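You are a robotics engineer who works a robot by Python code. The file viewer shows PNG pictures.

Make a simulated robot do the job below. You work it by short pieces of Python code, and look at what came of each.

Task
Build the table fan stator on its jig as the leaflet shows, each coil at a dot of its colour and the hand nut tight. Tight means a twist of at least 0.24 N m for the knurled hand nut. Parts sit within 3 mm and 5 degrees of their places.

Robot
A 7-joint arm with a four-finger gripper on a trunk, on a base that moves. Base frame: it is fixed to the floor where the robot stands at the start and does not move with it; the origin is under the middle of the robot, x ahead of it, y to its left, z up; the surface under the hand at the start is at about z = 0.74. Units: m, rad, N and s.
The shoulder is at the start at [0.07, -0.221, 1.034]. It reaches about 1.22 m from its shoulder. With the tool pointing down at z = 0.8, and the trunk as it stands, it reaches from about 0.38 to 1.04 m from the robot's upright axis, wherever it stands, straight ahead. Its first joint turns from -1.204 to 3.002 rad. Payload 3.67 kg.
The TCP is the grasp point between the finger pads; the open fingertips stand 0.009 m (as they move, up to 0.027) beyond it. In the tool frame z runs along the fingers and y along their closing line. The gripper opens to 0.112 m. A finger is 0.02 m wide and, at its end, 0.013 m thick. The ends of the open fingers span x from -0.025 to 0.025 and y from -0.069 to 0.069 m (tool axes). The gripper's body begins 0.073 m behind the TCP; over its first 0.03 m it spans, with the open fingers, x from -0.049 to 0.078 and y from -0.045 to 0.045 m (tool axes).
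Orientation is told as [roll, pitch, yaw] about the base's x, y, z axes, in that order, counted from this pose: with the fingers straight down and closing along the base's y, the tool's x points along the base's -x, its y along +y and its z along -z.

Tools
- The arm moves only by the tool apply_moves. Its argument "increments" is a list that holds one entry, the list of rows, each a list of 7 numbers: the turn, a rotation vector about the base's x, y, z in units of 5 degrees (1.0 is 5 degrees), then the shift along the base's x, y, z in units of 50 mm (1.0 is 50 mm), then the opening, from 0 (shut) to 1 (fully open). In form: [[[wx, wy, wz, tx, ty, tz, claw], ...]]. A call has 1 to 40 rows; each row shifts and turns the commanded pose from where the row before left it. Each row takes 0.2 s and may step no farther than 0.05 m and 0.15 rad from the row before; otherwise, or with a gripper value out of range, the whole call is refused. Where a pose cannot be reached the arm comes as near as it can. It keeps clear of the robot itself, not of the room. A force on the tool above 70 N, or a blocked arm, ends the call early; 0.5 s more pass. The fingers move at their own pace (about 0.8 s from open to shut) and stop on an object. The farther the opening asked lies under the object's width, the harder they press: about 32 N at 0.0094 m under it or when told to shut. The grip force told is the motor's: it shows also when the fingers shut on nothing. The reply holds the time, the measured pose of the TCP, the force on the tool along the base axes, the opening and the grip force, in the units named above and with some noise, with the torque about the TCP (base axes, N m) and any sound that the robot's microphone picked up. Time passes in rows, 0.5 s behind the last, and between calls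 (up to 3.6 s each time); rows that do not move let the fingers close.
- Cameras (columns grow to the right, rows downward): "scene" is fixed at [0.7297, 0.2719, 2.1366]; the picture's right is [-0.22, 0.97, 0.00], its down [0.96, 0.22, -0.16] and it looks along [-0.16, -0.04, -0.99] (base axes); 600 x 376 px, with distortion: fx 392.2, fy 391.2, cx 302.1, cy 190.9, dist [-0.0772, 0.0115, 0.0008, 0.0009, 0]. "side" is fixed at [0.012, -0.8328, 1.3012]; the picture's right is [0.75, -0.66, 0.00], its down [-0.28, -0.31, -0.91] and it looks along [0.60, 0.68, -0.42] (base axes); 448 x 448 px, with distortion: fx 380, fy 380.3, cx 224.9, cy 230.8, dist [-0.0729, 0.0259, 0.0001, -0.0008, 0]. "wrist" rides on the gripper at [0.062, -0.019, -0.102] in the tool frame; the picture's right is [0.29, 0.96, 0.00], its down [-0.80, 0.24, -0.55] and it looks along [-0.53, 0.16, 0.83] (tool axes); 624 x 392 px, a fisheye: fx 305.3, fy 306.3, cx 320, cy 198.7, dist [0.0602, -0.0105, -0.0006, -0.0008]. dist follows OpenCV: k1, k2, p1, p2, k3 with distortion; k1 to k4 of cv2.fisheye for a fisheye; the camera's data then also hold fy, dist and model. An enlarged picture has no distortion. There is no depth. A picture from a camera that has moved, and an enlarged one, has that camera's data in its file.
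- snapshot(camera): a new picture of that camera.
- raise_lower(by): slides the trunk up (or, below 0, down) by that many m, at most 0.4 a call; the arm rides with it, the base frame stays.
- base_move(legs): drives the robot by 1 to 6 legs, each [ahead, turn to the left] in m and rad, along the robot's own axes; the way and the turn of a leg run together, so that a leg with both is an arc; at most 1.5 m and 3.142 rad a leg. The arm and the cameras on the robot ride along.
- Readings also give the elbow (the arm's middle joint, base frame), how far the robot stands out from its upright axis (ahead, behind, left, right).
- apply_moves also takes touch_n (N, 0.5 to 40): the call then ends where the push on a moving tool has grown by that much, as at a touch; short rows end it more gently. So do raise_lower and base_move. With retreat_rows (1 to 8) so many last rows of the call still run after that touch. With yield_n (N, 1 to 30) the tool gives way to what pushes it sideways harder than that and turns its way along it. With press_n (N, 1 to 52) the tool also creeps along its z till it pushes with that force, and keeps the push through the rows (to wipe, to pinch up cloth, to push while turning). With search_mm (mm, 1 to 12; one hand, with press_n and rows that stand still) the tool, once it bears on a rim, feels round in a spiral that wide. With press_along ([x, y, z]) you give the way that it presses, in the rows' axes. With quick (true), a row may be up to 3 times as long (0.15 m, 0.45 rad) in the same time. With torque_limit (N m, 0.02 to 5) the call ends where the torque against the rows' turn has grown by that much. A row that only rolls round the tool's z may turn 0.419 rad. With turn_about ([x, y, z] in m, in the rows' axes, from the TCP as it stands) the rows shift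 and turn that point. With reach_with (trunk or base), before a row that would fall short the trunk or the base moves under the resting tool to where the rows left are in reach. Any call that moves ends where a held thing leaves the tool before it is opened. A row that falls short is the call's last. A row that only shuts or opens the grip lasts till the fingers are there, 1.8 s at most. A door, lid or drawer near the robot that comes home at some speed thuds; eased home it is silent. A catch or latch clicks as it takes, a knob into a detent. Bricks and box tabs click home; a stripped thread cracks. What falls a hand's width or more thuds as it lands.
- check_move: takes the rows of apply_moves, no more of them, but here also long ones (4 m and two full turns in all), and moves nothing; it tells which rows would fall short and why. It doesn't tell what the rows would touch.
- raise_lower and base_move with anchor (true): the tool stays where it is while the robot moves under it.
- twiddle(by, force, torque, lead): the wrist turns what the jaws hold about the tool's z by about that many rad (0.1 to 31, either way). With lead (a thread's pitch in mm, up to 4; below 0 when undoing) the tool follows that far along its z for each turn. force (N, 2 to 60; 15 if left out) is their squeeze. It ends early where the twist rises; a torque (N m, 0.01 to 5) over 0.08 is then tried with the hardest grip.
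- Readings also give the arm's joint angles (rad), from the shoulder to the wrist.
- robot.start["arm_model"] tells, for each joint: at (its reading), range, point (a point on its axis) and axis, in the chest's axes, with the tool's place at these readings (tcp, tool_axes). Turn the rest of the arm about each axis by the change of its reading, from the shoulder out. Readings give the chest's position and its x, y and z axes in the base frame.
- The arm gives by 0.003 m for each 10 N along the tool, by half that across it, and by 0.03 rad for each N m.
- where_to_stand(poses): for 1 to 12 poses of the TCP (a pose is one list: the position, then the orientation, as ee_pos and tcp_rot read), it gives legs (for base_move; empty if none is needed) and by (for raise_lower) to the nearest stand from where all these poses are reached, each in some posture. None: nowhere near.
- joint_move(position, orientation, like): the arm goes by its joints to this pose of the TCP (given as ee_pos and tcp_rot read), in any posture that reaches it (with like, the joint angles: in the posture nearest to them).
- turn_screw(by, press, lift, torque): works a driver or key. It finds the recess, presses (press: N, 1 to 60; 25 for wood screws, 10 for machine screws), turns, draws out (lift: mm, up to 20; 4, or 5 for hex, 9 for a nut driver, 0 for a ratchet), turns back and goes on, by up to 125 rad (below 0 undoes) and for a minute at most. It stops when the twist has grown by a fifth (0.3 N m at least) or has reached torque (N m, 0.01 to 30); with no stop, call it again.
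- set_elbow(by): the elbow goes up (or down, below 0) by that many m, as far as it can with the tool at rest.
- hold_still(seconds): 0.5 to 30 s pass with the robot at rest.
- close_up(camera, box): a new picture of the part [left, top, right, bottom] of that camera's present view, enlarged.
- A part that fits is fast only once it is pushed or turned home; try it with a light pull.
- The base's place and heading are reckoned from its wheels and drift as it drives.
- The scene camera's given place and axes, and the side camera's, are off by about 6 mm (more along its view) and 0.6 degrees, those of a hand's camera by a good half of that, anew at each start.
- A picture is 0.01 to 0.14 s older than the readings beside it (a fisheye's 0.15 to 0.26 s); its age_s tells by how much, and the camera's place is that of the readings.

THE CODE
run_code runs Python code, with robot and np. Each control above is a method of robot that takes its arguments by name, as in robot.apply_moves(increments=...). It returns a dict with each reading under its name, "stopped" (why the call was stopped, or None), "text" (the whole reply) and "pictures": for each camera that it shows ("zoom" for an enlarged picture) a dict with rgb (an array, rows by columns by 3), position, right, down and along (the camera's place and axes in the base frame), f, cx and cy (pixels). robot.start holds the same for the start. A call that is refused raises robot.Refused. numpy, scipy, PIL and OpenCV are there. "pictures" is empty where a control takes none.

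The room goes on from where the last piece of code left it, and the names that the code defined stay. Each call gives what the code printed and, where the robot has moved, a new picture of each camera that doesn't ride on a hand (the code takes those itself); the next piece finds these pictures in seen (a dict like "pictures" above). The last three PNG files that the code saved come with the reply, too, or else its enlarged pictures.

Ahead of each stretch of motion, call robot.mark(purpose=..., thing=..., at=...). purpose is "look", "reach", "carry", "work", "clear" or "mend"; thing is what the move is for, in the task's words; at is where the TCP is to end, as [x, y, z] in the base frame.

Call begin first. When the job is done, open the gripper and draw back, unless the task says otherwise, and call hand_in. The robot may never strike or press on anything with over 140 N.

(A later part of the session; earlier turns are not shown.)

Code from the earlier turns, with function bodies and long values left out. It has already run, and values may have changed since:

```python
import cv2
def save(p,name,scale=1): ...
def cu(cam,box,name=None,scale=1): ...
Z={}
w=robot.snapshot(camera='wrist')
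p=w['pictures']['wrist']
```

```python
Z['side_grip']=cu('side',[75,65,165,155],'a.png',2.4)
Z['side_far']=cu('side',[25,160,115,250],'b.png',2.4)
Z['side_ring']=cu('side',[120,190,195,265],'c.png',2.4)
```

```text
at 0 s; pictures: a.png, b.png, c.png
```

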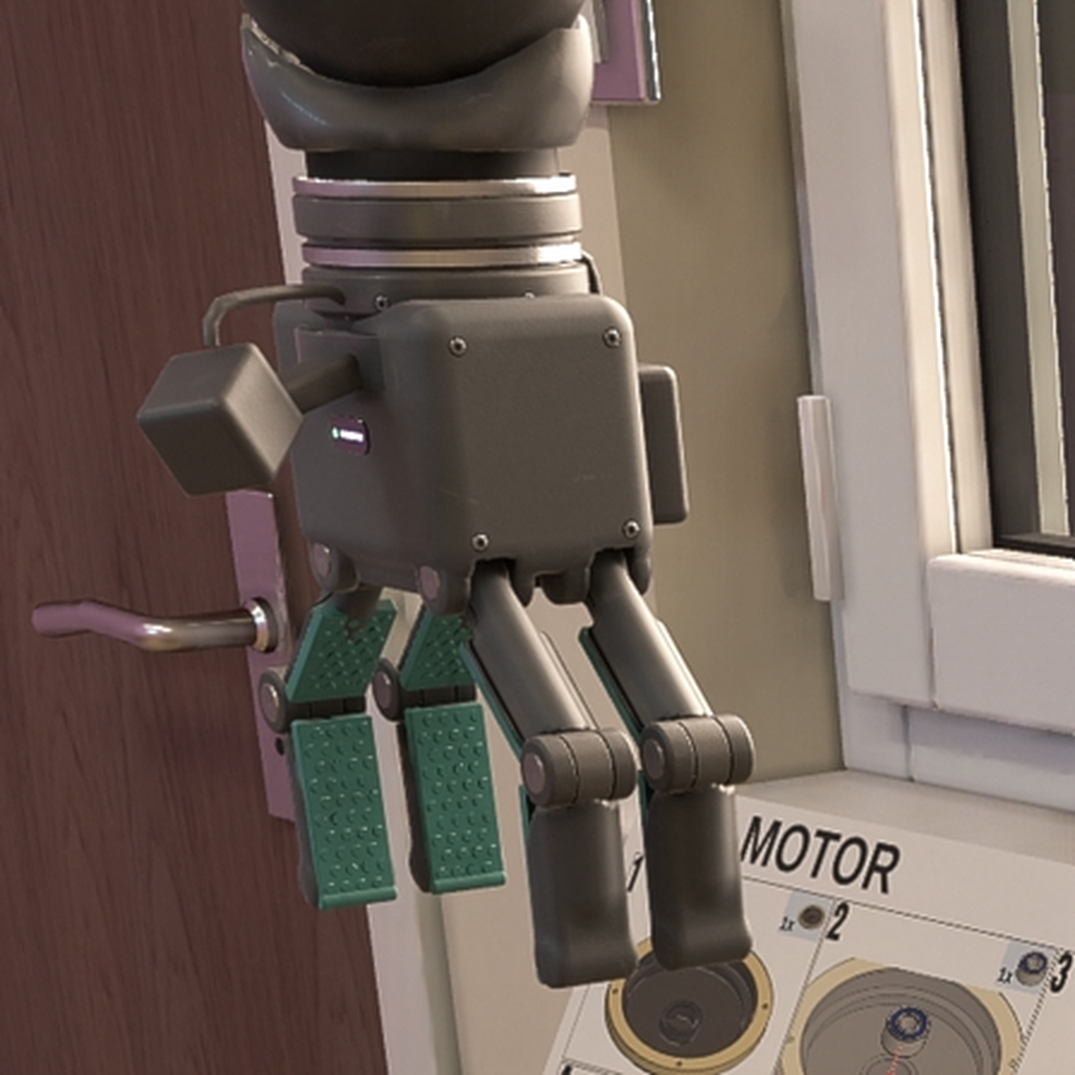

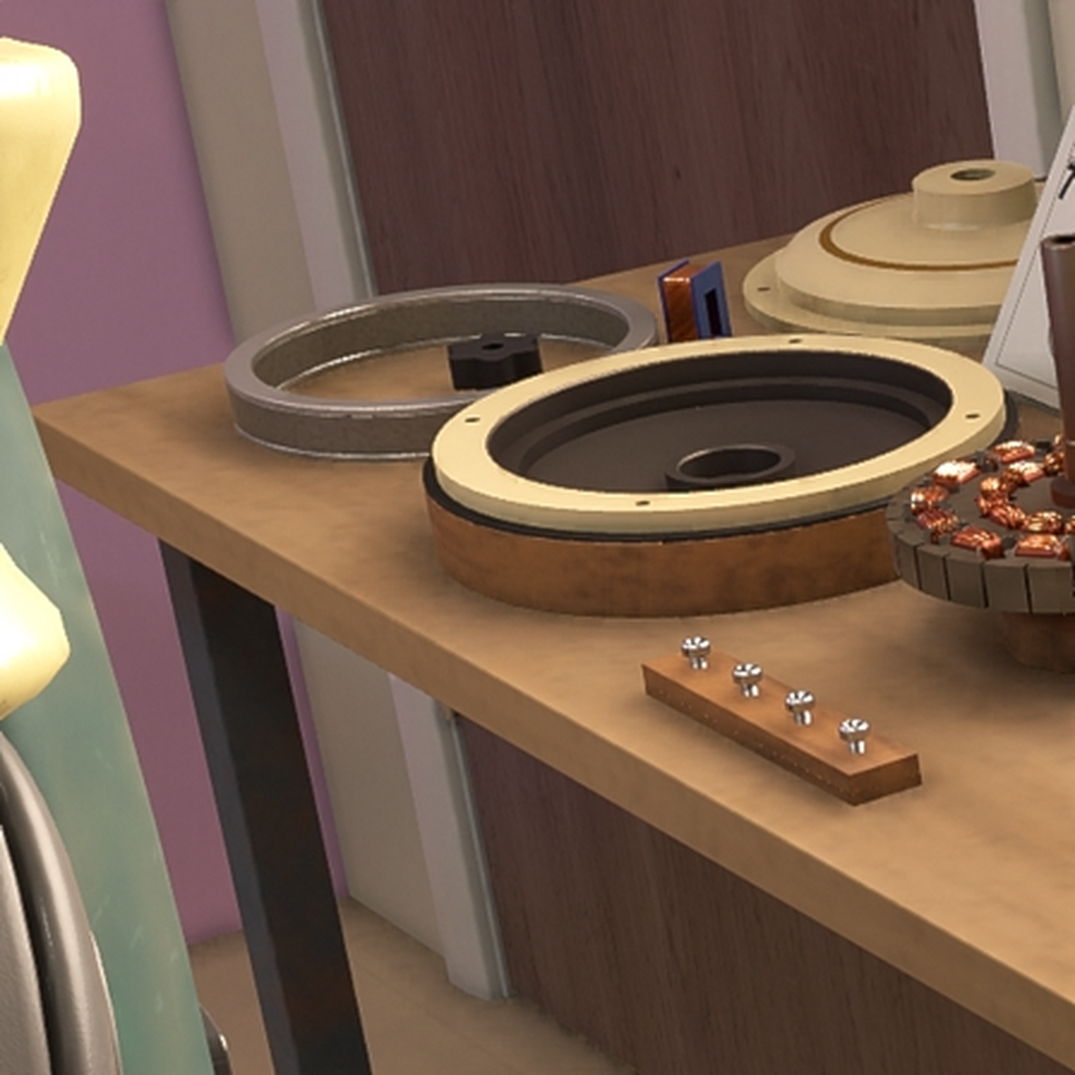

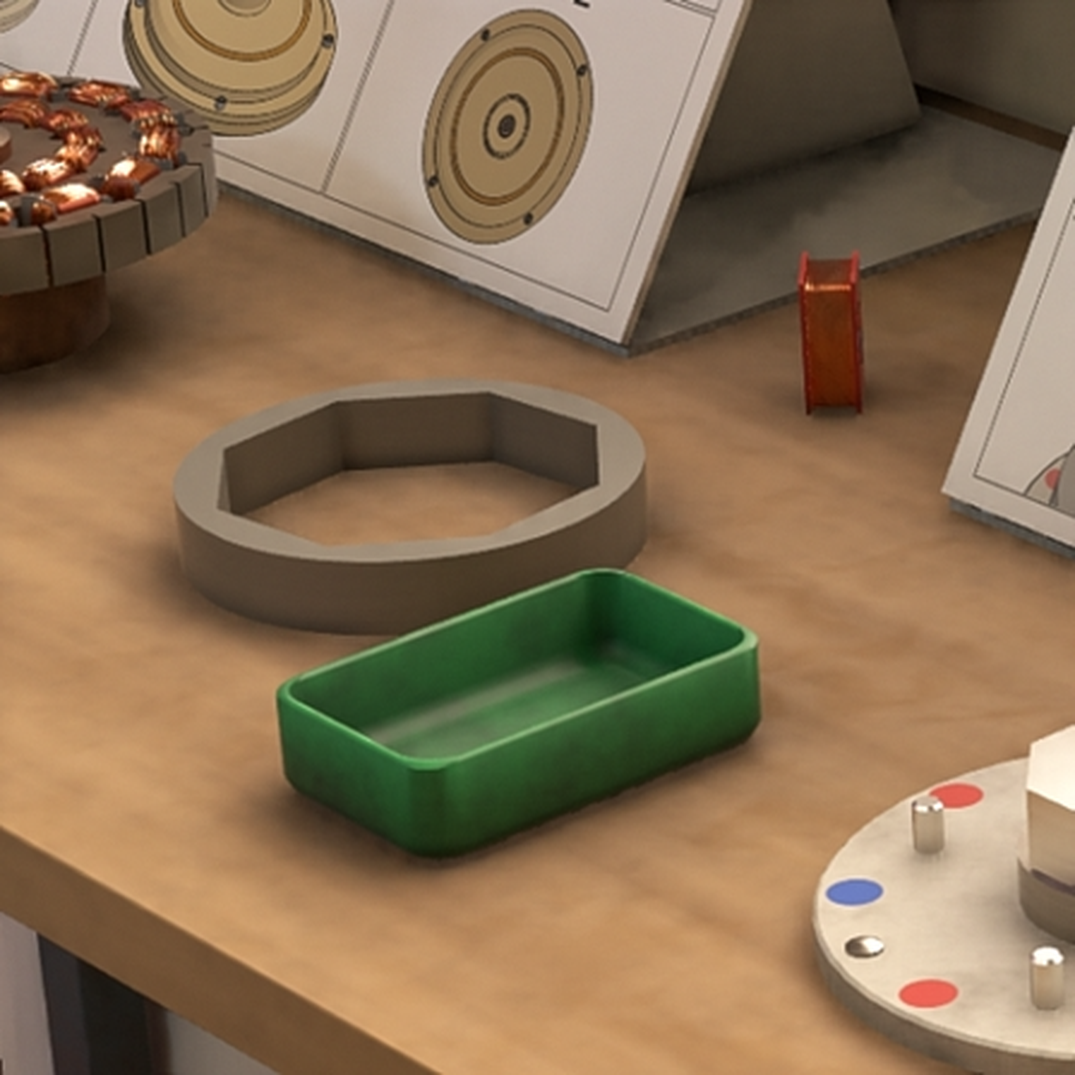

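```python
from scipy.spatial.transform import Rotation as Rot
from scipy.optimize import least_squares
from scipy import ndimage as ndi
np.set_printoptions(precision=4,suppress=True,linewidth=160)
def camR(p):
    M=np.array([p['right'],p['down'],p['along']]).T
    U,_,Vt=np.linalg.svd(M); return U@Vt
def ray(p,uv,s=1):
    u=(uv[0]+.5)/s-.5; v=(uv[1]+.5)/s-.5
    d=np.array([(u-p['cx'])/p['f'],(v-p['cy'])/p.get('fy',p['f']),1.])
    d=camR(p)@d; return np.array(p['position']),d/np.linalg.norm(d)
def onz(p,uv,z,s=1):
    o,d=ray(p,uv,s); return o+d*(z-o[2])/d[2]
def tri(rs):
    A=np.zeros((3,3));b=np.zeros(3)
    for o,d in rs:
        P=np.eye(3)-np.outer(d,d);A+=P;b+=P@o
    x=np.linalg.solve(A,b)
    return x,[round(float(np.linalg.norm(np.cross(x-o,d)))*1000,2) for o,d in rs]
dsc=[(580,123),(742,220),(785,405),(683,570),(494,618),(332,518),(291,332),(394,169)]
dsd=[(227,683),(148,574),(257,470),None,(698,465),(794,566),(702,677),(462,728)]
for a,b in zip(dsc,dsd):
    if b: print(tri([ray(Z['sc_jig'],a,2),ray(Z['side_jig'],b,2.4)]))
print('stud top',tri([ray(Z['sc_jig'],(495,345),2),ray(Z['side_jig'],(464,284),2.4)]))
print('stud base',tri([ray(Z['sc_jig'],(517,360),2),ray(Z['side_jig'],(468,436),2.4)]))
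print('pin',tri([ray(Z['sc_jig'],(484,160),2),ray(Z['side_jig'],(355,641),2.4)]))
print('pin',tri([ray(Z['sc_jig'],(324,415),2),ray(Z['side_jig'],(722,566),2.4)]))
print('coil bottom corner',tri([ray(Z['sc_star'],(692,519),2),ray(Z['side_star'],(560,475),2.4)]))
print('coil top corner',tri([ray(Z['sc_star'],(660,510),2),ray(Z['side_star'],(565,315),2.4)]))
print('coil top corner',tri([ray(Z['sc_star'],(585,511),2),ray(Z['side_star'],(667,345),2.4)]))
for k in Z: print(k,Z[k]['f'],Z[k]['cx'],Z[k]['cy'],Z[k]['rgb'].shape)
```

```text
(array([0.588 , 0.0098, 0.7415]), [3.73, 3.73])
(array([0.6034, 0.0581, 0.7414]), [3.53, 3.53])
(array([0.6482, 0.0812, 0.7416]), [3.34, 3.34])
(array([0.7193, 0.0204, 0.7418]), [3.58, 3.58])
(array([ 0.7039, -0.0278,  0.7418]), [4.01, 4.01])
(array([ 0.6593, -0.051 ,  0.7417]), [4.24, 4.24])
(array([ 0.6112, -0.0354,  0.7416]), [4.11, 4.11])
stud top (array([0.654 , 0.015 , 0.8064]), [3.7, 3.7])
stud base (array([0.6543, 0.0151, 0.7722]), [3.44, 3.44])
pin (array([ 0.6046, -0.0104,  0.7531]), [4.04, 4.04])
pin (array([ 0.6789, -0.0344,  0.7531]), [4.16, 4.16])
coil bottom corner (array([ 0.7015, -0.1445,  0.7339]), [4.57, 4.57])
coil top corner (array([ 0.702 , -0.144 ,  0.7711]), [4.71, 4.71])
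coil top corner (array([ 0.7078, -0.1667,  0.7712]), [5.21, 5.21])
side_jig 2426.1 351.4 101.1 (448, 448, 3)
side_star 2260.1 100.5 -25.1 (448, 448, 3)
side_right 1035.0 -125.1 16.1 (448, 448, 3)
sc_jig 2657.5 706.4 6.4 (377, 600, 3)
sc_star 2229.7 974.1 92.3 (377, 600, 3)
w0 305.3 320.0 198.7 (392, 624, 3)
side_grip 1823.4 735.8 813.0 (448, 448, 3)
side_far 1821.8 977.4 350.3 (448, 448, 3)
side_ring 2252.4 625.1 243.5 (448, 448, 3)
at 0 s; pictures: none, as the robot has not moved
```

```python
for i in range(4):
    w=robot.snapshot(camera='wrist'); p=w['pictures']['wrist']; print(p['position'],p['along'],p['right'],w.keys())
Z['w0_jig']=cu('wrist',[130,65,290,175],'a.png',2)
Z['w0_ring']=cu('wrist',[300,115,500,250],'b.png',2)
Z['w0_left']=cu('wrist',[0,30,150,130],'c.png',2)
for k in ['w0_jig','w0_ring','w0_left']: print({k:(v if k!='rgb' else v.shape) for k,v in Z[k].items()})
```

```text
[0.4443 0.1614 1.1956] [ 0.5297  0.1603 -0.8329] [-0.2885  0.9575  0.0009] dict_keys(['stopped', 'text', 'taken', 'pictures'])
[0.4443 0.1614 1.1956] [ 0.5297  0.1603 -0.8329] [-0.2885  0.9575  0.0009] dict_keys(['stopped', 'text', 'taken', 'pictures'])
[0.4443 0.1614 1.1956] [ 0.5297  0.1603 -0.8329] [-0.2885  0.9575  0.0009] dict_keys(['stopped', 'text', 'taken', 'pictures'])
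[0.4443 0.1614 1.1956] [ 0.5297  0.1603 -0.8329] [-0.2885  0.9575  0.0009] dict_keys(['stopped', 'text', 'taken', 'pictures'])
{'position': array([0.4443, 0.1614, 1.1956]), 'right': array([-0.2885,  0.9575,  0.0009]), 'down': array([0.7976, 0.2399, 0.5534]), 'along': array([ 0.5297,  0.1603, -0.8329]), 'f': 965.9, 'cx': 719.2, 'cy': 601.8, 'age_s': 0.168, 'rgb': (624, 624, 3)}
{'position': array([0.4443, 0.1614, 1.1956]), 'right': array([-0.2885,  0.9575,  0.0009]), 'down': array([0.7976, 0.2399, 0.5534]), 'along': array([ 0.5297,  0.1603, -0.8329]), 'f': 847.5, 'cx': 56.6, 'cy': 363.9, 'age_s': 0.168, 'rgb': (624, 624, 3)}
{'position': array([0.4443, 0.1614, 1.1956]), 'right': array([-0.2885,  0.9575,  0.0009]), 'down': array([0.7976, 0.2399, 0.5534]), 'along': array([ 0.5297,  0.1603, -0.8329]), 'f': 329.2, 'cx': 705.9, 'cy': 705.9, 'age_s': 0.168, 'rgb': (624, 624, 3)}
at 0 s; pictures: a.png, b.png, c.png
```

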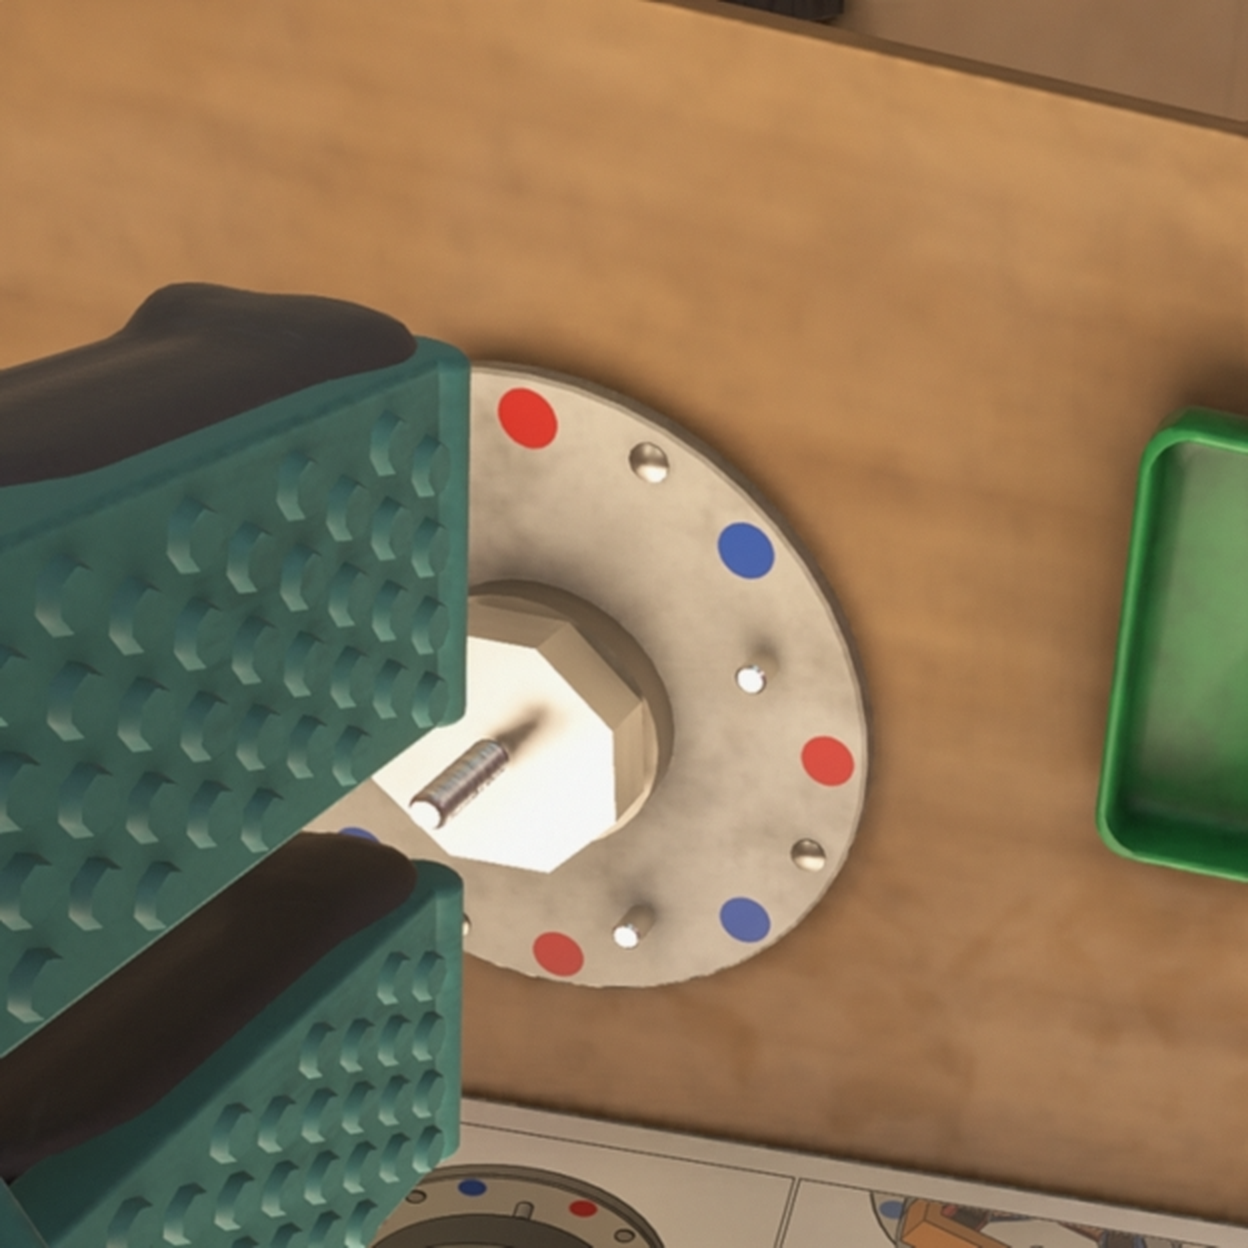

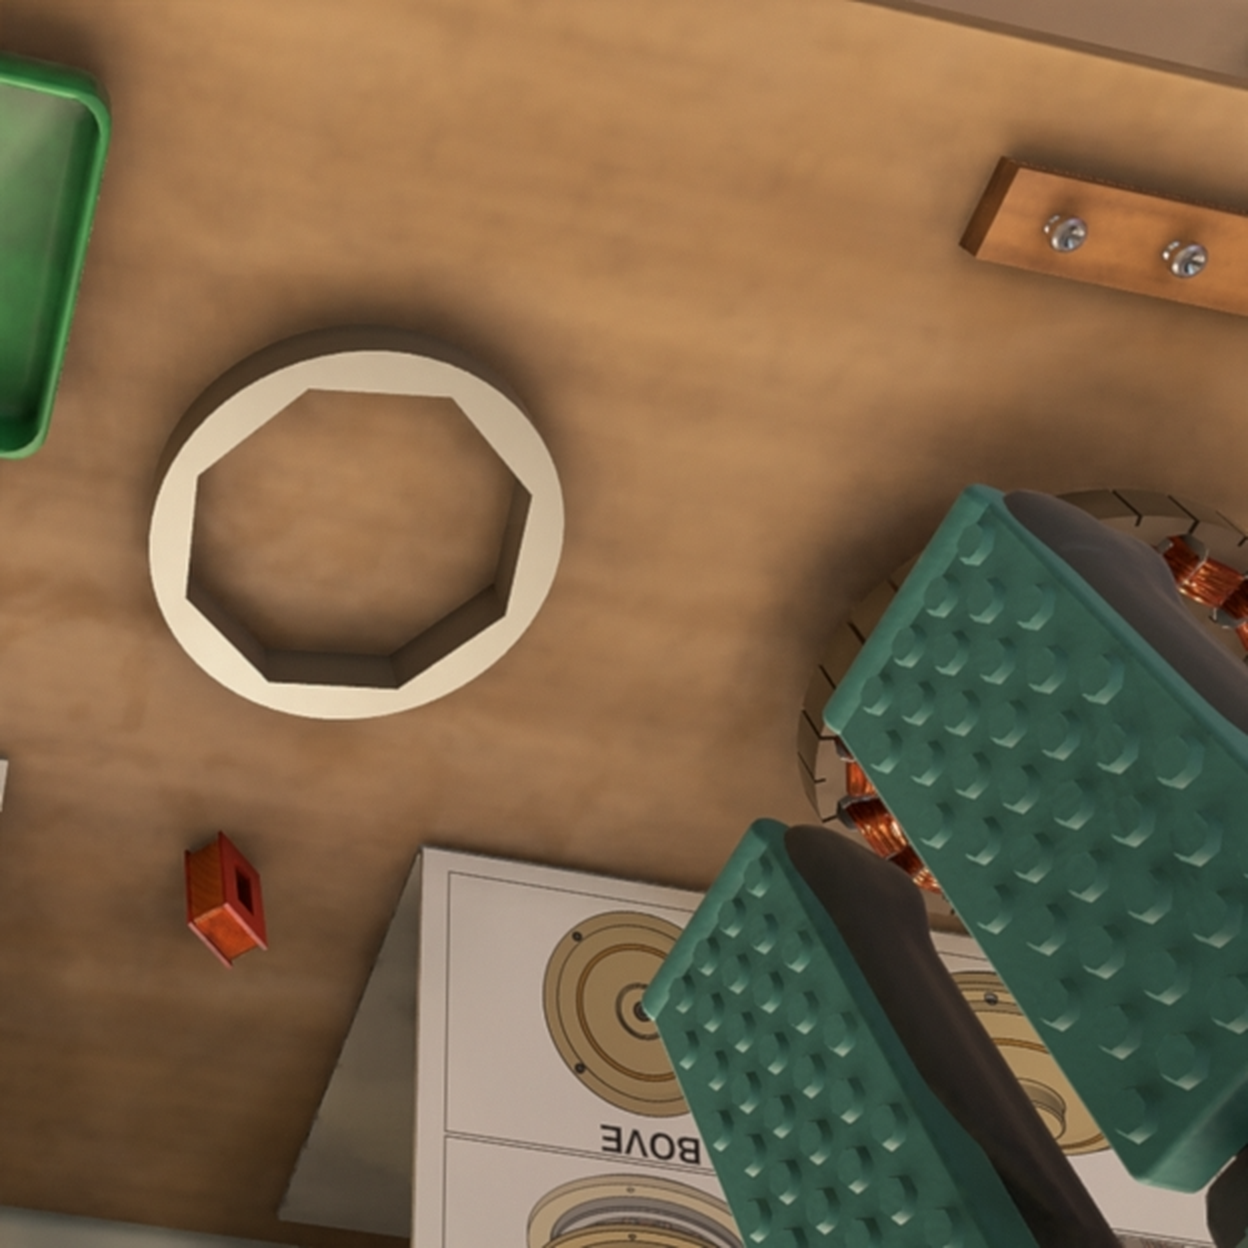

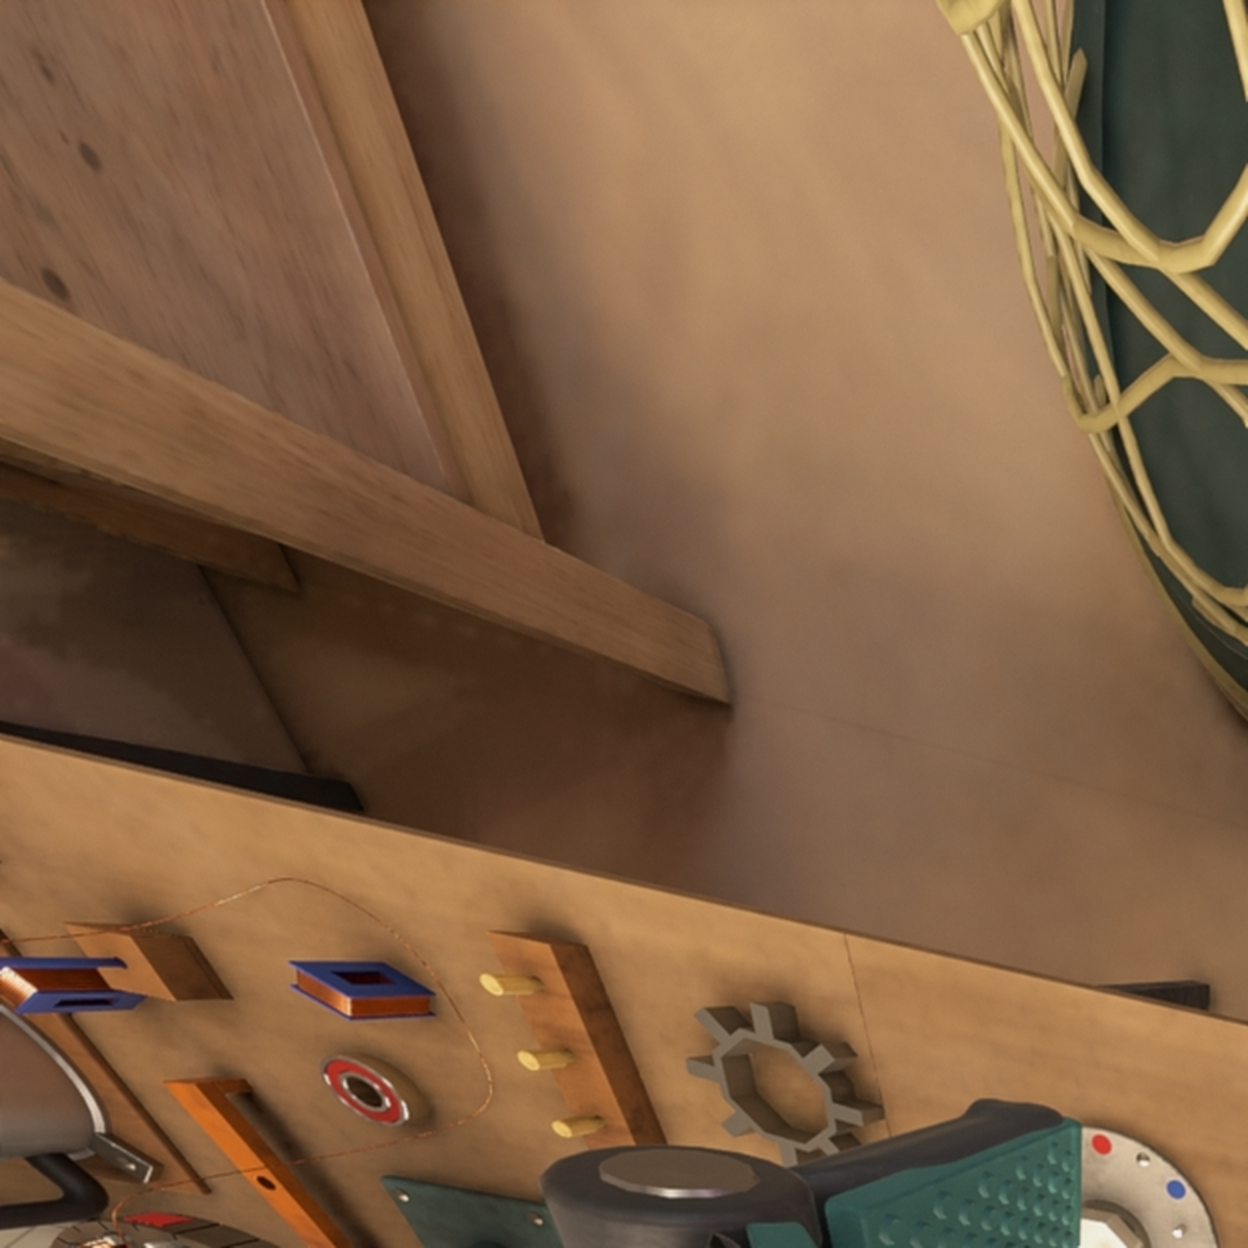

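```python
CAMS={'scene':dict(f=392.2,fy=391.2,cx=302.1,cy=190.9,dist=[-0.0772,0.0115,0.0008,0.0009,0],W=600,H=376),
      'side':dict(f=380,fy=380.3,cx=224.9,cy=230.8,dist=[-0.0729,0.0259,0.0001,-0.0008,0],W=448,H=448),
      'wrist':dict(f=305.3,fy=306.3,cx=320,cy=198.7,dist=[0.0602,-0.0105,-0.0006,-0.0008],W=624,H=392)}
def rawpix(cam,X,p=None):
    c=CAMS[cam]
    if p is None: p=robot.start['pictures'][cam] if cam!='wrist' else robot.snapshot(camera='wrist')['pictures']['wrist']
    Xc=(np.atleast_2d(X)-p['position'])@camR(p)
    K=np.array([[c['f'],0,c['cx']],[0,c['fy'],c['cy']],[0,0,1]])
    if cam=='wrist': uv,_=cv2.fisheye.projectPoints(Xc[None],np.zeros(3),np.zeros(3),K,np.array(c['dist']))
    else: uv,_=cv2.projectPoints(Xc,np.zeros(3),np.zeros(3),K,np.array(c['dist']))
    return uv.reshape(-1,2)
def zoomat(cam,X,wpx=None):
    c=CAMS[cam]; u,v=rawpix(cam,X)[0]
    if wpx is None: wpx={'scene':85,'side':64,'wrist':150}[cam]
    hpx=wpx*376/600 if cam=='scene' else wpx
    u=np.clip(u,wpx/2,c['W']-wpx/2); v=np.clip(v,hpx/2,c['H']-hpx/2)
    p=cu(cam,[float(u-wpx/2),float(v-hpx/2),float(u+wpx/2),float(v+hpx/2)]); p['cam']=cam
    return p
for k in Z: Z[k]['cam']='scene' if k.startswith('sc') else 'side' if k.startswith('side') else 'wrist'
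Z['sc_ring']=cu('scene',[262,210,372,282],'a.png',2)
Z['sc_left']=cu('scene',[65,160,150,215],'b.png',2)
Z['sc_far']=cu('scene',[445,222,535,280],'c.png',2)
for k in ['sc_ring','sc_left','sc_far']: Z[k]['cam']='scene'
```

```text
at 0 s; pictures: a.png, b.png, c.png
```

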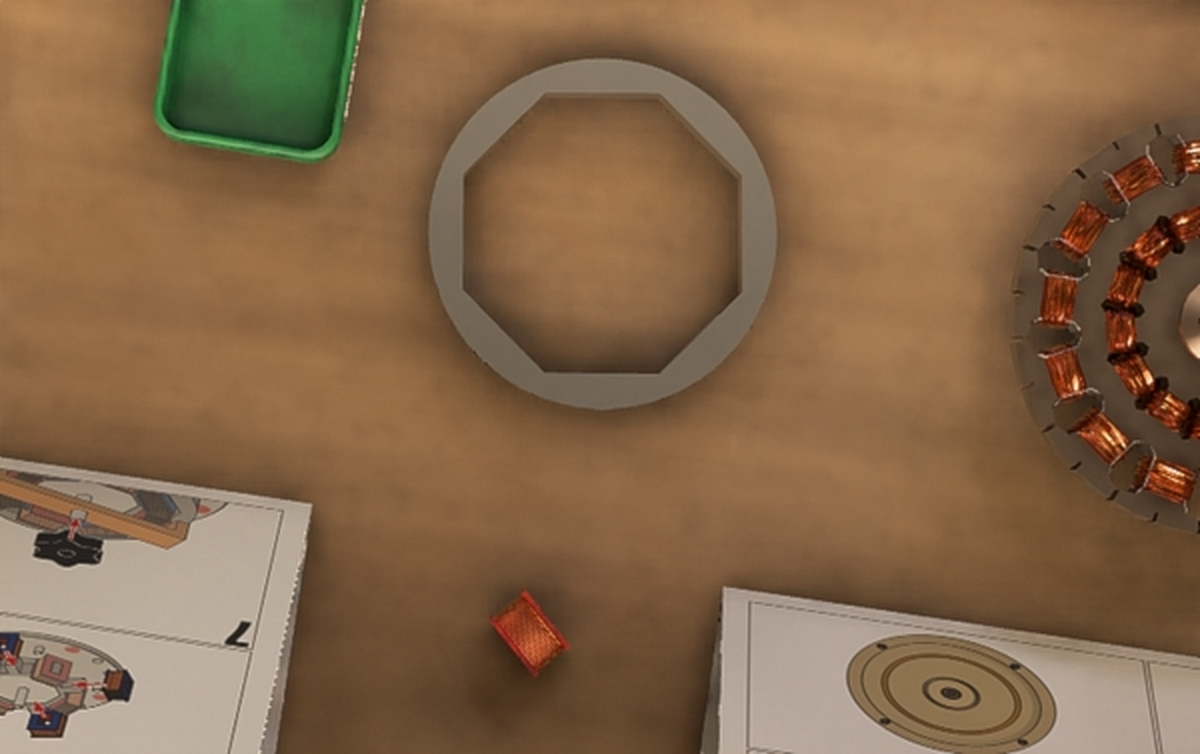

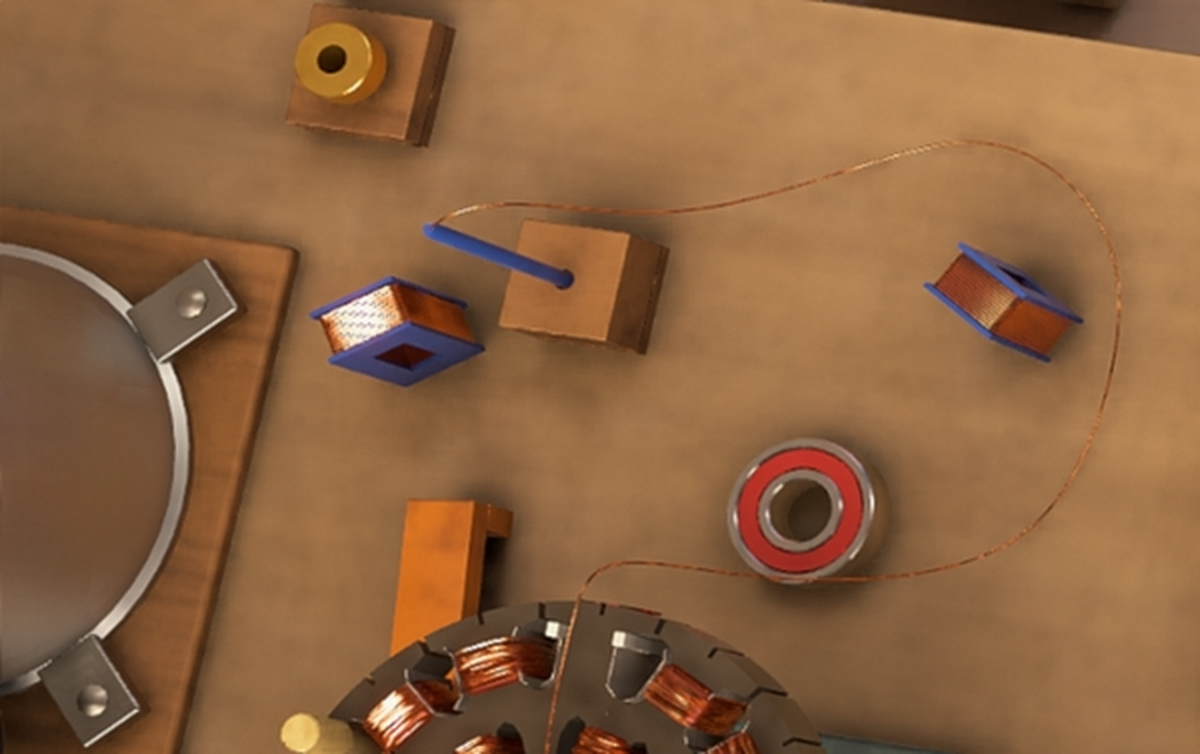

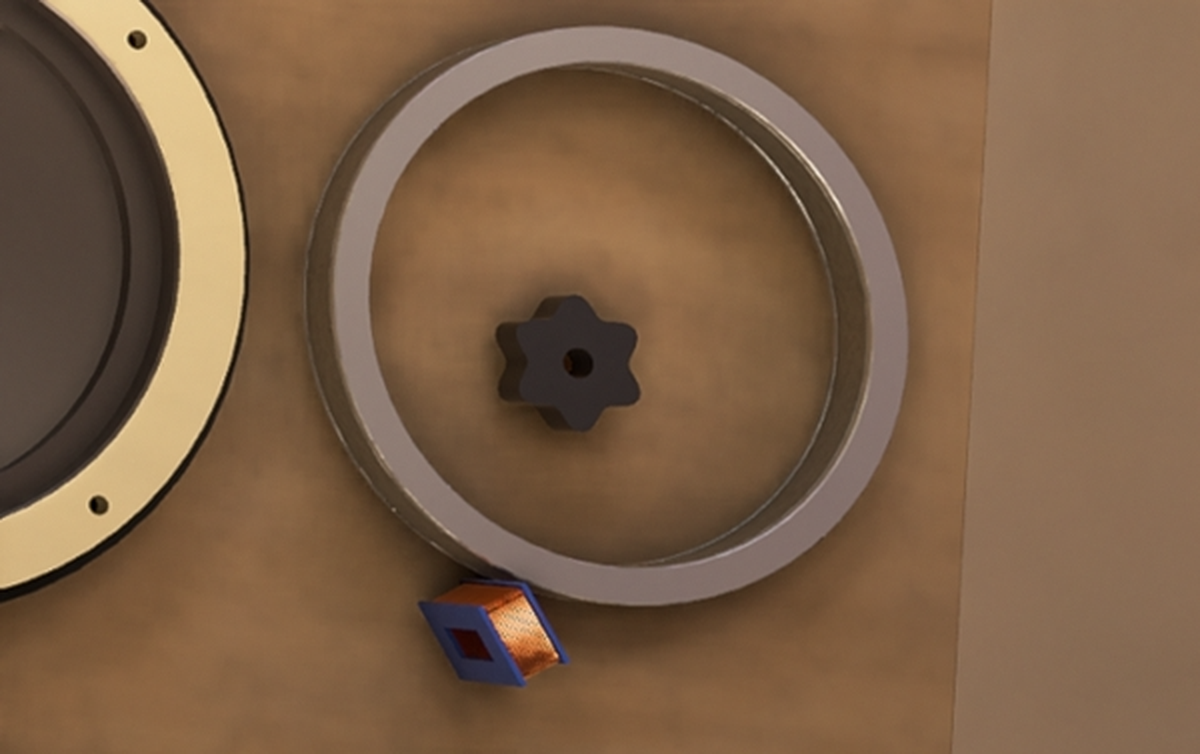

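```python
P={}; SIG={}; PRI={}
def setp(k,v,s=None):
    P[k]=float(v)
    if s is not None: SIG[k]=s; PRI[k]=float(v)
for c,st,sr in [('scene',.004,.007),('side',.004,.007),('wrist',.002,.004)]:
    for i,a in enumerate('xyz'):
        setp(f'{c}_t{a}',0,st*(2 if a=='z' else 1)); setp(f'{c}_r{a}',0,sr)
def v3(P,pre): return np.array([P.get(pre+a,0.) for a in 'xyz'])
def RV(v): return cv2.Rodrigues(np.asarray(v,float))[0]
def Rz(a): c,s=np.cos(a),np.sin(a); return np.array([[c,-s,0],[s,c,0],[0,0,1.]])
def campose(p,P):
    if '_R' not in p: p['_R']=camR(p)
    c=p['cam']; R=p['_R']; o=np.array(p['position'],float)
    if c=='wrist':
        if 'pid' in p:
            dR=RV(v3(P,p['pid']+'_r')); t=p['tcp']
            o=t+dR@(o-t)+v3(P,p['pid']+'_t'); R=dR@R
        if p.get('stand'):
            s=p['stand']; dR=RV(v3(P,s+'_r')); c0=np.array([.65,0,.76])
            o=c0+dR@(o-c0)+v3(P,s+'_t'); R=dR@R
    return o+R@v3(P,c+'_t'), R@RV(v3(P,c+'_r'))
def proj(p,X,P,pose=None):
    o,R=pose or campose(p,P); Xc=(np.atleast_2d(X)-o)@R
    return np.c_[p['f']*Xc[:,0]/Xc[:,2]+p['cx'],p['f']*Xc[:,1]/Xc[:,2]+p['cy']]+P.get('pxo',0.)
def ray(p,uv,s=1):
    u=(uv[0]+.5)/s-.5-P.get('pxo',0.); v=(uv[1]+.5)/s-.5-P.get('pxo',0.)
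    o,R=campose(p,P); d=R@np.array([(u-p['cx'])/p['f'],(v-p['cy'])/p['f'],1.]); return o,d/np.linalg.norm(d)
def solve(fun,keys,loss='soft_l1',fs=1.0,cov=False):
    pk=[k for k in keys if k in SIG]
    def f(x):
        Q=dict(P); Q.update(zip(keys,x*1e-3))
        r=fun(Q)
        r=r/np.sqrt(np.sqrt(1+(r/fs)**2)) if loss=='soft_l1' else (np.sign(r)*fs*np.sqrt(np.log1p((r/fs)**2)) if loss=='cauchy' else r)
        return np.r_[r*Q.get('_w',1.),[(Q[k]-PRI[k])/SIG[k] for k in pk]]
    r=least_squares(f,np.array([P.get(k,0.) for k in keys])*1e3,method='lm' ,max_nfev=25*(len(keys)+1),xtol=1e-7,ftol=1e-6,diff_step=None) if False else gn(f,np.array([P.get(k,0.) for k in keys])*1e3)
    P.update(zip(keys,r[0]*1e-3))
    return dict(zip(keys,r[1]*1e-3))
def gn(f,x,it=12):
    r=f(x); lam=1e-6
    for _ in range(it):
        J=np.array([(f(x+1e-4*e)-r)/1e-4 for e in np.eye(len(x))]).T
        H=J.T@J; g=J.T@r
        for _ in range(8):
            dx=-np.linalg.solve(H+lam*np.diag(np.diag(H))+1e-6*np.eye(len(x)),g); r2=f(x+dx)
            if r2@r2<=r@r: lam=max(lam/5,1e-9); break
            lam*=20
        else: break
        x=x+dx; imp=r@r-r2@r2; r=r2
        if np.abs(dx).max()<2e-3 or imp<1e-3: break
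    return x,np.sqrt(np.diag(np.linalg.inv(H+1e-6*np.eye(len(x)))))
SC={k:(2.4 if Z[k]['cam']=='side' else 2) for k in Z}
LM={}
dw=[(527,418),(746,550),(827,761),(745,920),(558,953),None,None,None]
for i in range(8): LM[f'd{i}']=[(k,uv) for k,uv in [('sc_jig',dsc[i]),('side_jig',dsd[i]),('w0_jig',dw[i])] if uv]
LM['stud']=[('sc_jig',(495,345)),('side_jig',(464,284)),('w0_jig',(426,813))]
LM['c1']=[('sc_star',(692,519)),('side_star',(560,475))]
LM['c2']=[('sc_star',(585,511)),('side_star',(667,345))]
LM['leaf2']=[('sc_ring',(750,602)),('side_ring',(610,311)),('w0_ring',(449,872))]
LM['leaf1']=[('sc_ring',(283,510)),('side_ring',(975,477))]
LM['nut']=[('sc_far',(578,363)),('side_far',(492,346))]
LM['hole1']=[('sc_far',(137,39)),('side_far',(472,420))]
LM['hole2']=[('sc_far',(98,505)),('side_far',(795,341))]
LM['ynut']=[('sc_left',(331,59)),('side_right',(612,877))]
LM['pencil']=[('sc_left',(430,231)),('side_right',(488,525))]
LM['r1']=[('sc_ring',(544,373)),('side_ring',(597,425)),('w0_ring',(270,682))]
LM['r2']=[('sc_ring',(660,373)),('side_ring',(490,392)),('w0_ring',(398,688))]
LM['r3']=[('sc_ring',(742,293)),('side_ring',(339,401)),('w0_ring',(505,616))]
LM['r4']=[('sc_ring',(742,177)),('side_ring',(224,448)),('w0_ring',(531,494))]
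for n,ob in LM.items():
    x,e=tri([ray(Z[k],uv,SC[k]) for k,uv in ob]); print(n,x,e)
    for a,v in zip('xyz',x): P[f'L{n}_{a}']=v
def lmres(Q):
    return np.concatenate([proj(Z[k],v3(Q,f'L{n}_'),Q)[0]-((np.array(uv)+.5)/SC[k]-.5) for n,ob in LM.items() for k,uv in ob])/.4
camkeys=[f'{c}_{t}{a}' for c in ['scene','side','wrist'] for t in 'tr' for a in 'xyz']
sd=solve(lmres,camkeys+[f'L{n}_{a}' for n in LM for a in 'xyz'],fs=2)
print(np.round(lmres(P)*.4,1))
for k in camkeys: print(k,round(P[k]*1e3,2),round(sd[k]*1e3,2))
for n in LM: print(n,v3(P,f'L{n}_'),v3(sd,f'L{n}_'))
```

```text
d0 [0.5871 0.0042 0.7464] [8.66, 2.2, 7.59]
d1 [0.6025 0.0524 0.7456] [8.36, 1.71, 7.42]
d2 [0.6474 0.0758 0.7455] [7.96, 1.5, 7.18]
d3 [0.6926 0.063  0.7563] [6.68, 6.68]
d4 [0.7182 0.0157 0.7462] [7.75, 2.12, 6.7]
d5 [ 0.7039 -0.0278  0.7418] [4.01, 4.01]
d6 [ 0.6593 -0.051   0.7417] [4.24, 4.24]
d7 [ 0.6112 -0.0354  0.7416] [4.11, 4.11]
stud [0.6529 0.0101 0.8109] [8.06, 2.44, 6.99]
c1 [ 0.7015 -0.1445  0.7339] [4.57, 4.57]
c2 [ 0.7078 -0.1667  0.7712] [5.21, 5.21]
leaf2 [0.7518 0.3778 0.7454] [4.33, 0.54, 4.81]
leaf1 [0.7574 0.2203 0.7446] [2.41, 2.41]
nut [0.5666 0.917  0.7513] [1.66, 1.66]
hole1 [0.5086 0.7743 0.7705] [0.69, 0.69]
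hole2 [0.6374 0.7847 0.7706] [1.01, 1.01]
ynut [ 0.5928 -0.5789  0.759 ] [7.25, 7.25]
pencil [ 0.6367 -0.4996  0.8235] [6.56, 6.56]
r1 [0.693  0.2925 0.7544] [5.08, 0.38, 5.38]
r2 [0.6843 0.3309 0.7537] [4.79, 0.5, 5.03]
r3 [0.6518 0.3524 0.7531] [4.54, 0.82, 5.03]
r4 [0.6131 0.3438 0.7529] [4.73, 1.27, 5.48]
[ -9.5   0.    0.2  -0.1  11.6  -0.1  -9.4   0.    0.1  -0.   10.9  -0.   -9.1   0.1   0.1  -0.1  10.5  -0.1  -8.5  -0.    9.9   0.   -9.8  -0.2   0.1   0.1
   8.3   0.3  -3.2   0.1  -6.3  -0.1  -3.1   0.3  -6.8  -0.1  -2.3   0.2  -6.9  -0.1  -9.8  -0.    0.1  -0.   10.6   0.   -3.1  -0.   -6.9  -0.1  -4.    0.
  -8.6  -0.1  -4.5   0.1  -0.   -0.1   8.5  -0.1  -0.   -0.   -4.6  -0.1  -0.2  -0.3   0.5   0.   -0.4   0.1  -0.2  -0.1  -0.2  -0.1   0.2  -0.  -10.    0.1
  -5.4  -0.   -9.9   0.2  -4.   -0.   -4.3  -0.    0.1  -0.    8.9   0.   -4.8   0.1  -0.1   0.    8.6   0.1  -4.2   0.1   0.   -0.1   9.8  -0.2  -3.8  -0.2
   0.1   0.1  11.4   0.2]
scene_tx -3.22 3.36
scene_ty -1.45 3.46
scene_tz -3.43 5.59
scene_rx 0.39 3.05
scene_ry -0.99 2.7
scene_rz -7.71 2.96
side_tx -0.43 3.26
side_ty -2.56 3.37
side_tz -1.93 5.83
side_rx 0.09 3.03
side_ry -0.02 2.88
side_rz -1.82 3.9
wrist_tx 0.61 1.89
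wrist_ty -0.24 1.86
wrist_tz 3.68 3.27
wrist_rx 0.12 3.13
wrist_ry -1.3 3.56
wrist_rz 1.11 2.66
d0 [0.5877 0.0032 0.7473] [0.0028 0.0026 0.0039]
d1 [0.6027 0.0514 0.7472] [0.0029 0.0026 0.004 ]
d2 [0.6474 0.075  0.7472] [0.003  0.0026 0.004 ]
d3 [0.6952 0.0602 0.7477] [0.0031 0.0028 0.0041]
d4 [0.7188 0.0147 0.7474] [0.0031 0.0027 0.0041]
d5 [ 0.7028 -0.03    0.7465] [0.0031 0.0028 0.004 ]
d6 [ 0.6582 -0.0533  0.7465] [0.003  0.0028 0.0039]
d7 [ 0.61   -0.038   0.7463] [0.0029 0.0027 0.0039]
stud [0.6535 0.0091 0.8118] [0.0028 0.0025 0.0037]
c1 [ 0.701  -0.1463  0.7388] [0.0031 0.003  0.004 ]
c2 [ 0.7072 -0.1683  0.7762] [0.003  0.003  0.0038]
leaf2 [0.749  0.3758 0.7494] [0.0035 0.0031 0.0045]
leaf1 [0.7551 0.2188 0.7487] [0.0034 0.0027 0.0043]
nut [0.5623 0.9115 0.7555] [0.0039 0.0055 0.0055]
hole1 [0.5048 0.7688 0.7747] [0.0035 0.0047 0.0051]
hole2 [0.6336 0.7802 0.7746] [0.0038 0.0047 0.0051]
ynut [ 0.5958 -0.5809  0.7637] [0.0032 0.0044 0.0041]
pencil [ 0.6394 -0.5016  0.8285] [0.0031 0.0041 0.0037]
r1 [0.691  0.291  0.7581] [0.0032 0.0028 0.0043]
r2 [0.6821 0.3287 0.758 ] [0.0032 0.0029 0.0043]
r3 [0.6495 0.3502 0.7578] [0.0032 0.003  0.0043]
r4 [0.611  0.3417 0.7578] [0.0031 0.0029 0.0043]
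at 0 s; pictures: none, as the robot has not moved
```

```python
def solve(fun,keys,fs=1.0,it=10,wscale=1.0,cauchy=True):
    pi=[i for i,k in enumerate(keys) if k in SIG]
    Pw=np.zeros(len(keys)); x0=np.zeros(len(keys))
    for i in pi: Pw[i]=1/SIG[keys[i]]**2; x0[i]=PRI[keys[i]]
    def f(x):
        Q=dict(P); Q.update(zip(keys,x)); return fun(Q)
    x=np.array([P.get(k,0.) for k in keys])
    for _ in range(it):
        r=f(x); J=np.array([(f(x+1e-6*e)-r)/1e-6 for e in np.eye(len(x))]).T
        dx=np.zeros(len(x))
        for j in range(25):
            rr=r+J@dx; s=fs*max(1,8*.6**j)
            w=(1/(1+(rr/s)**2) if cauchy else 1/np.sqrt(1+(rr/s)**2))*wscale
            H=J.T@(J*w[:,None])+np.diag(Pw)+np.eye(len(x))*1.
            dx=-np.linalg.solve(H,J.T@(w*r)+Pw*(x-x0))
        x=x+dx
        if np.abs(dx).max()<2e-5: break
    P.update(zip(keys,map(float,x)))
    return dict(zip(keys,np.sqrt(np.diag(np.linalg.inv(H)))))
sd=solve(lmres,camkeys+[f'L{n}_{a}' for n in LM for a in 'xyz'],fs=2,cauchy=False)
print(np.round(lmres(P)*.4,1))
for k in camkeys: print(k,round(P[k]*1e3,2),round(sd[k]*1e3,2))
for n in LM: print(n,v3(P,f'L{n}_'),v3(sd,f'L{n}_'))
```

```text
[-0.1 -0.   0.2 -0.1  0.2 -0.2 -0.2  0.  -0.  -0.   0.1 -0.  -0.2 -0.   0.1 -0.1  0.2 -0.1  0.   0.  -0.  -0.   0.2 -0.3  0.1  0.2 -0.1  0.4 -0.   0.  -0.
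  0.  -0.1  0.1 -0.1  0.  -0.   0.  -0.1  0.   0.1  0.1 -0.1  0.1 -0.2  0.1  0.2 -0.2  0.2 -0.  -0.7  0.4 -0.7  0.1 -0.1  0.2 -0.1 -0.1  0.1 -0.1  0.  -0.
  0.  -0.   0.1 -0.1  0.2  0.  -0.1  0.2 -0.3 -0.   0.1 -0.1  0.2  0.   0.1 -0.   0.1 -0.   0.2 -0.1  0.3 -0.1  0.5 -0.1  0.1 -0.  -0.4 -0.   0.1  0.2 -0.4
  0.  -0.4  0.1  0.   0.1  0.  -0.1 -0.  -0.2 -0.1 -0.3  0.4  0.1  0.4  0.1]
scene_tx -5.45 3.0
scene_ty -1.8 3.29
scene_tz -4.17 5.39
scene_rx 0.51 2.76
scene_ry -5.83 2.49
scene_rz -8.43 2.68
side_tx 0.84 3.07
side_ty -2.88 3.21
side_tz -0.38 5.55
side_rx -0.64 2.57
side_ry 1.35 2.7
side_rz -0.08 3.11
wrist_tx 1.36 1.83
wrist_ty -0.43 1.85
wrist_tz 3.64 2.98
wrist_rx -0.08 3.06
wrist_ry -2.26 3.15
wrist_rz 1.26 2.45
d0 [ 0.5884 -0.0008  0.7486] [0.0028 0.0025 0.0036]
d1 [0.6034 0.0473 0.7483] [0.0028 0.0025 0.0036]
d2 [0.6481 0.0707 0.7482] [0.0029 0.0025 0.0037]
d3 [0.6961 0.0558 0.7483] [0.003  0.0025 0.0038]
d4 [0.7195 0.011  0.748 ] [0.003  0.0026 0.0037]
d5 [ 0.7044 -0.0371  0.7483] [0.0029 0.0026 0.0037]
d6 [ 0.6598 -0.0606  0.7484] [0.0028 0.0026 0.0036]
d7 [ 0.6117 -0.0455  0.7485] [0.0028 0.0026 0.0036]
stud [0.6542 0.0053 0.8125] [0.0028 0.0025 0.0034]
c1 [ 0.7026 -0.1532  0.7406] [0.0029 0.0029 0.0037]
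c2 [ 0.7091 -0.1752  0.7776] [0.0029 0.0029 0.0036]
leaf2 [0.7498 0.3701 0.7504] [0.0033 0.0029 0.004 ]
leaf1 [0.7567 0.2103 0.7504] [0.0032 0.0026 0.0038]
nut [0.5636 0.9007 0.7579] [0.0037 0.0048 0.0046]
hole1 [0.5063 0.7587 0.777 ] [0.0034 0.0041 0.0043]
hole2 [0.6346 0.7704 0.7766] [0.0036 0.0042 0.0043]
ynut [ 0.5971 -0.5858  0.7659] [0.003  0.0043 0.0037]
pencil [ 0.6405 -0.5065  0.83  ] [0.0029 0.0039 0.0034]
r1 [0.6918 0.2856 0.7593] [0.0031 0.0026 0.0038]
r2 [0.6829 0.3234 0.7591] [0.0031 0.0027 0.0038]
r3 [0.6503 0.3442 0.7591] [0.0031 0.0027 0.0038]
r4 [0.6119 0.3354 0.7593] [0.003  0.0027 0.0038]
at 0 s; pictures: none, as the robot has not moved
```

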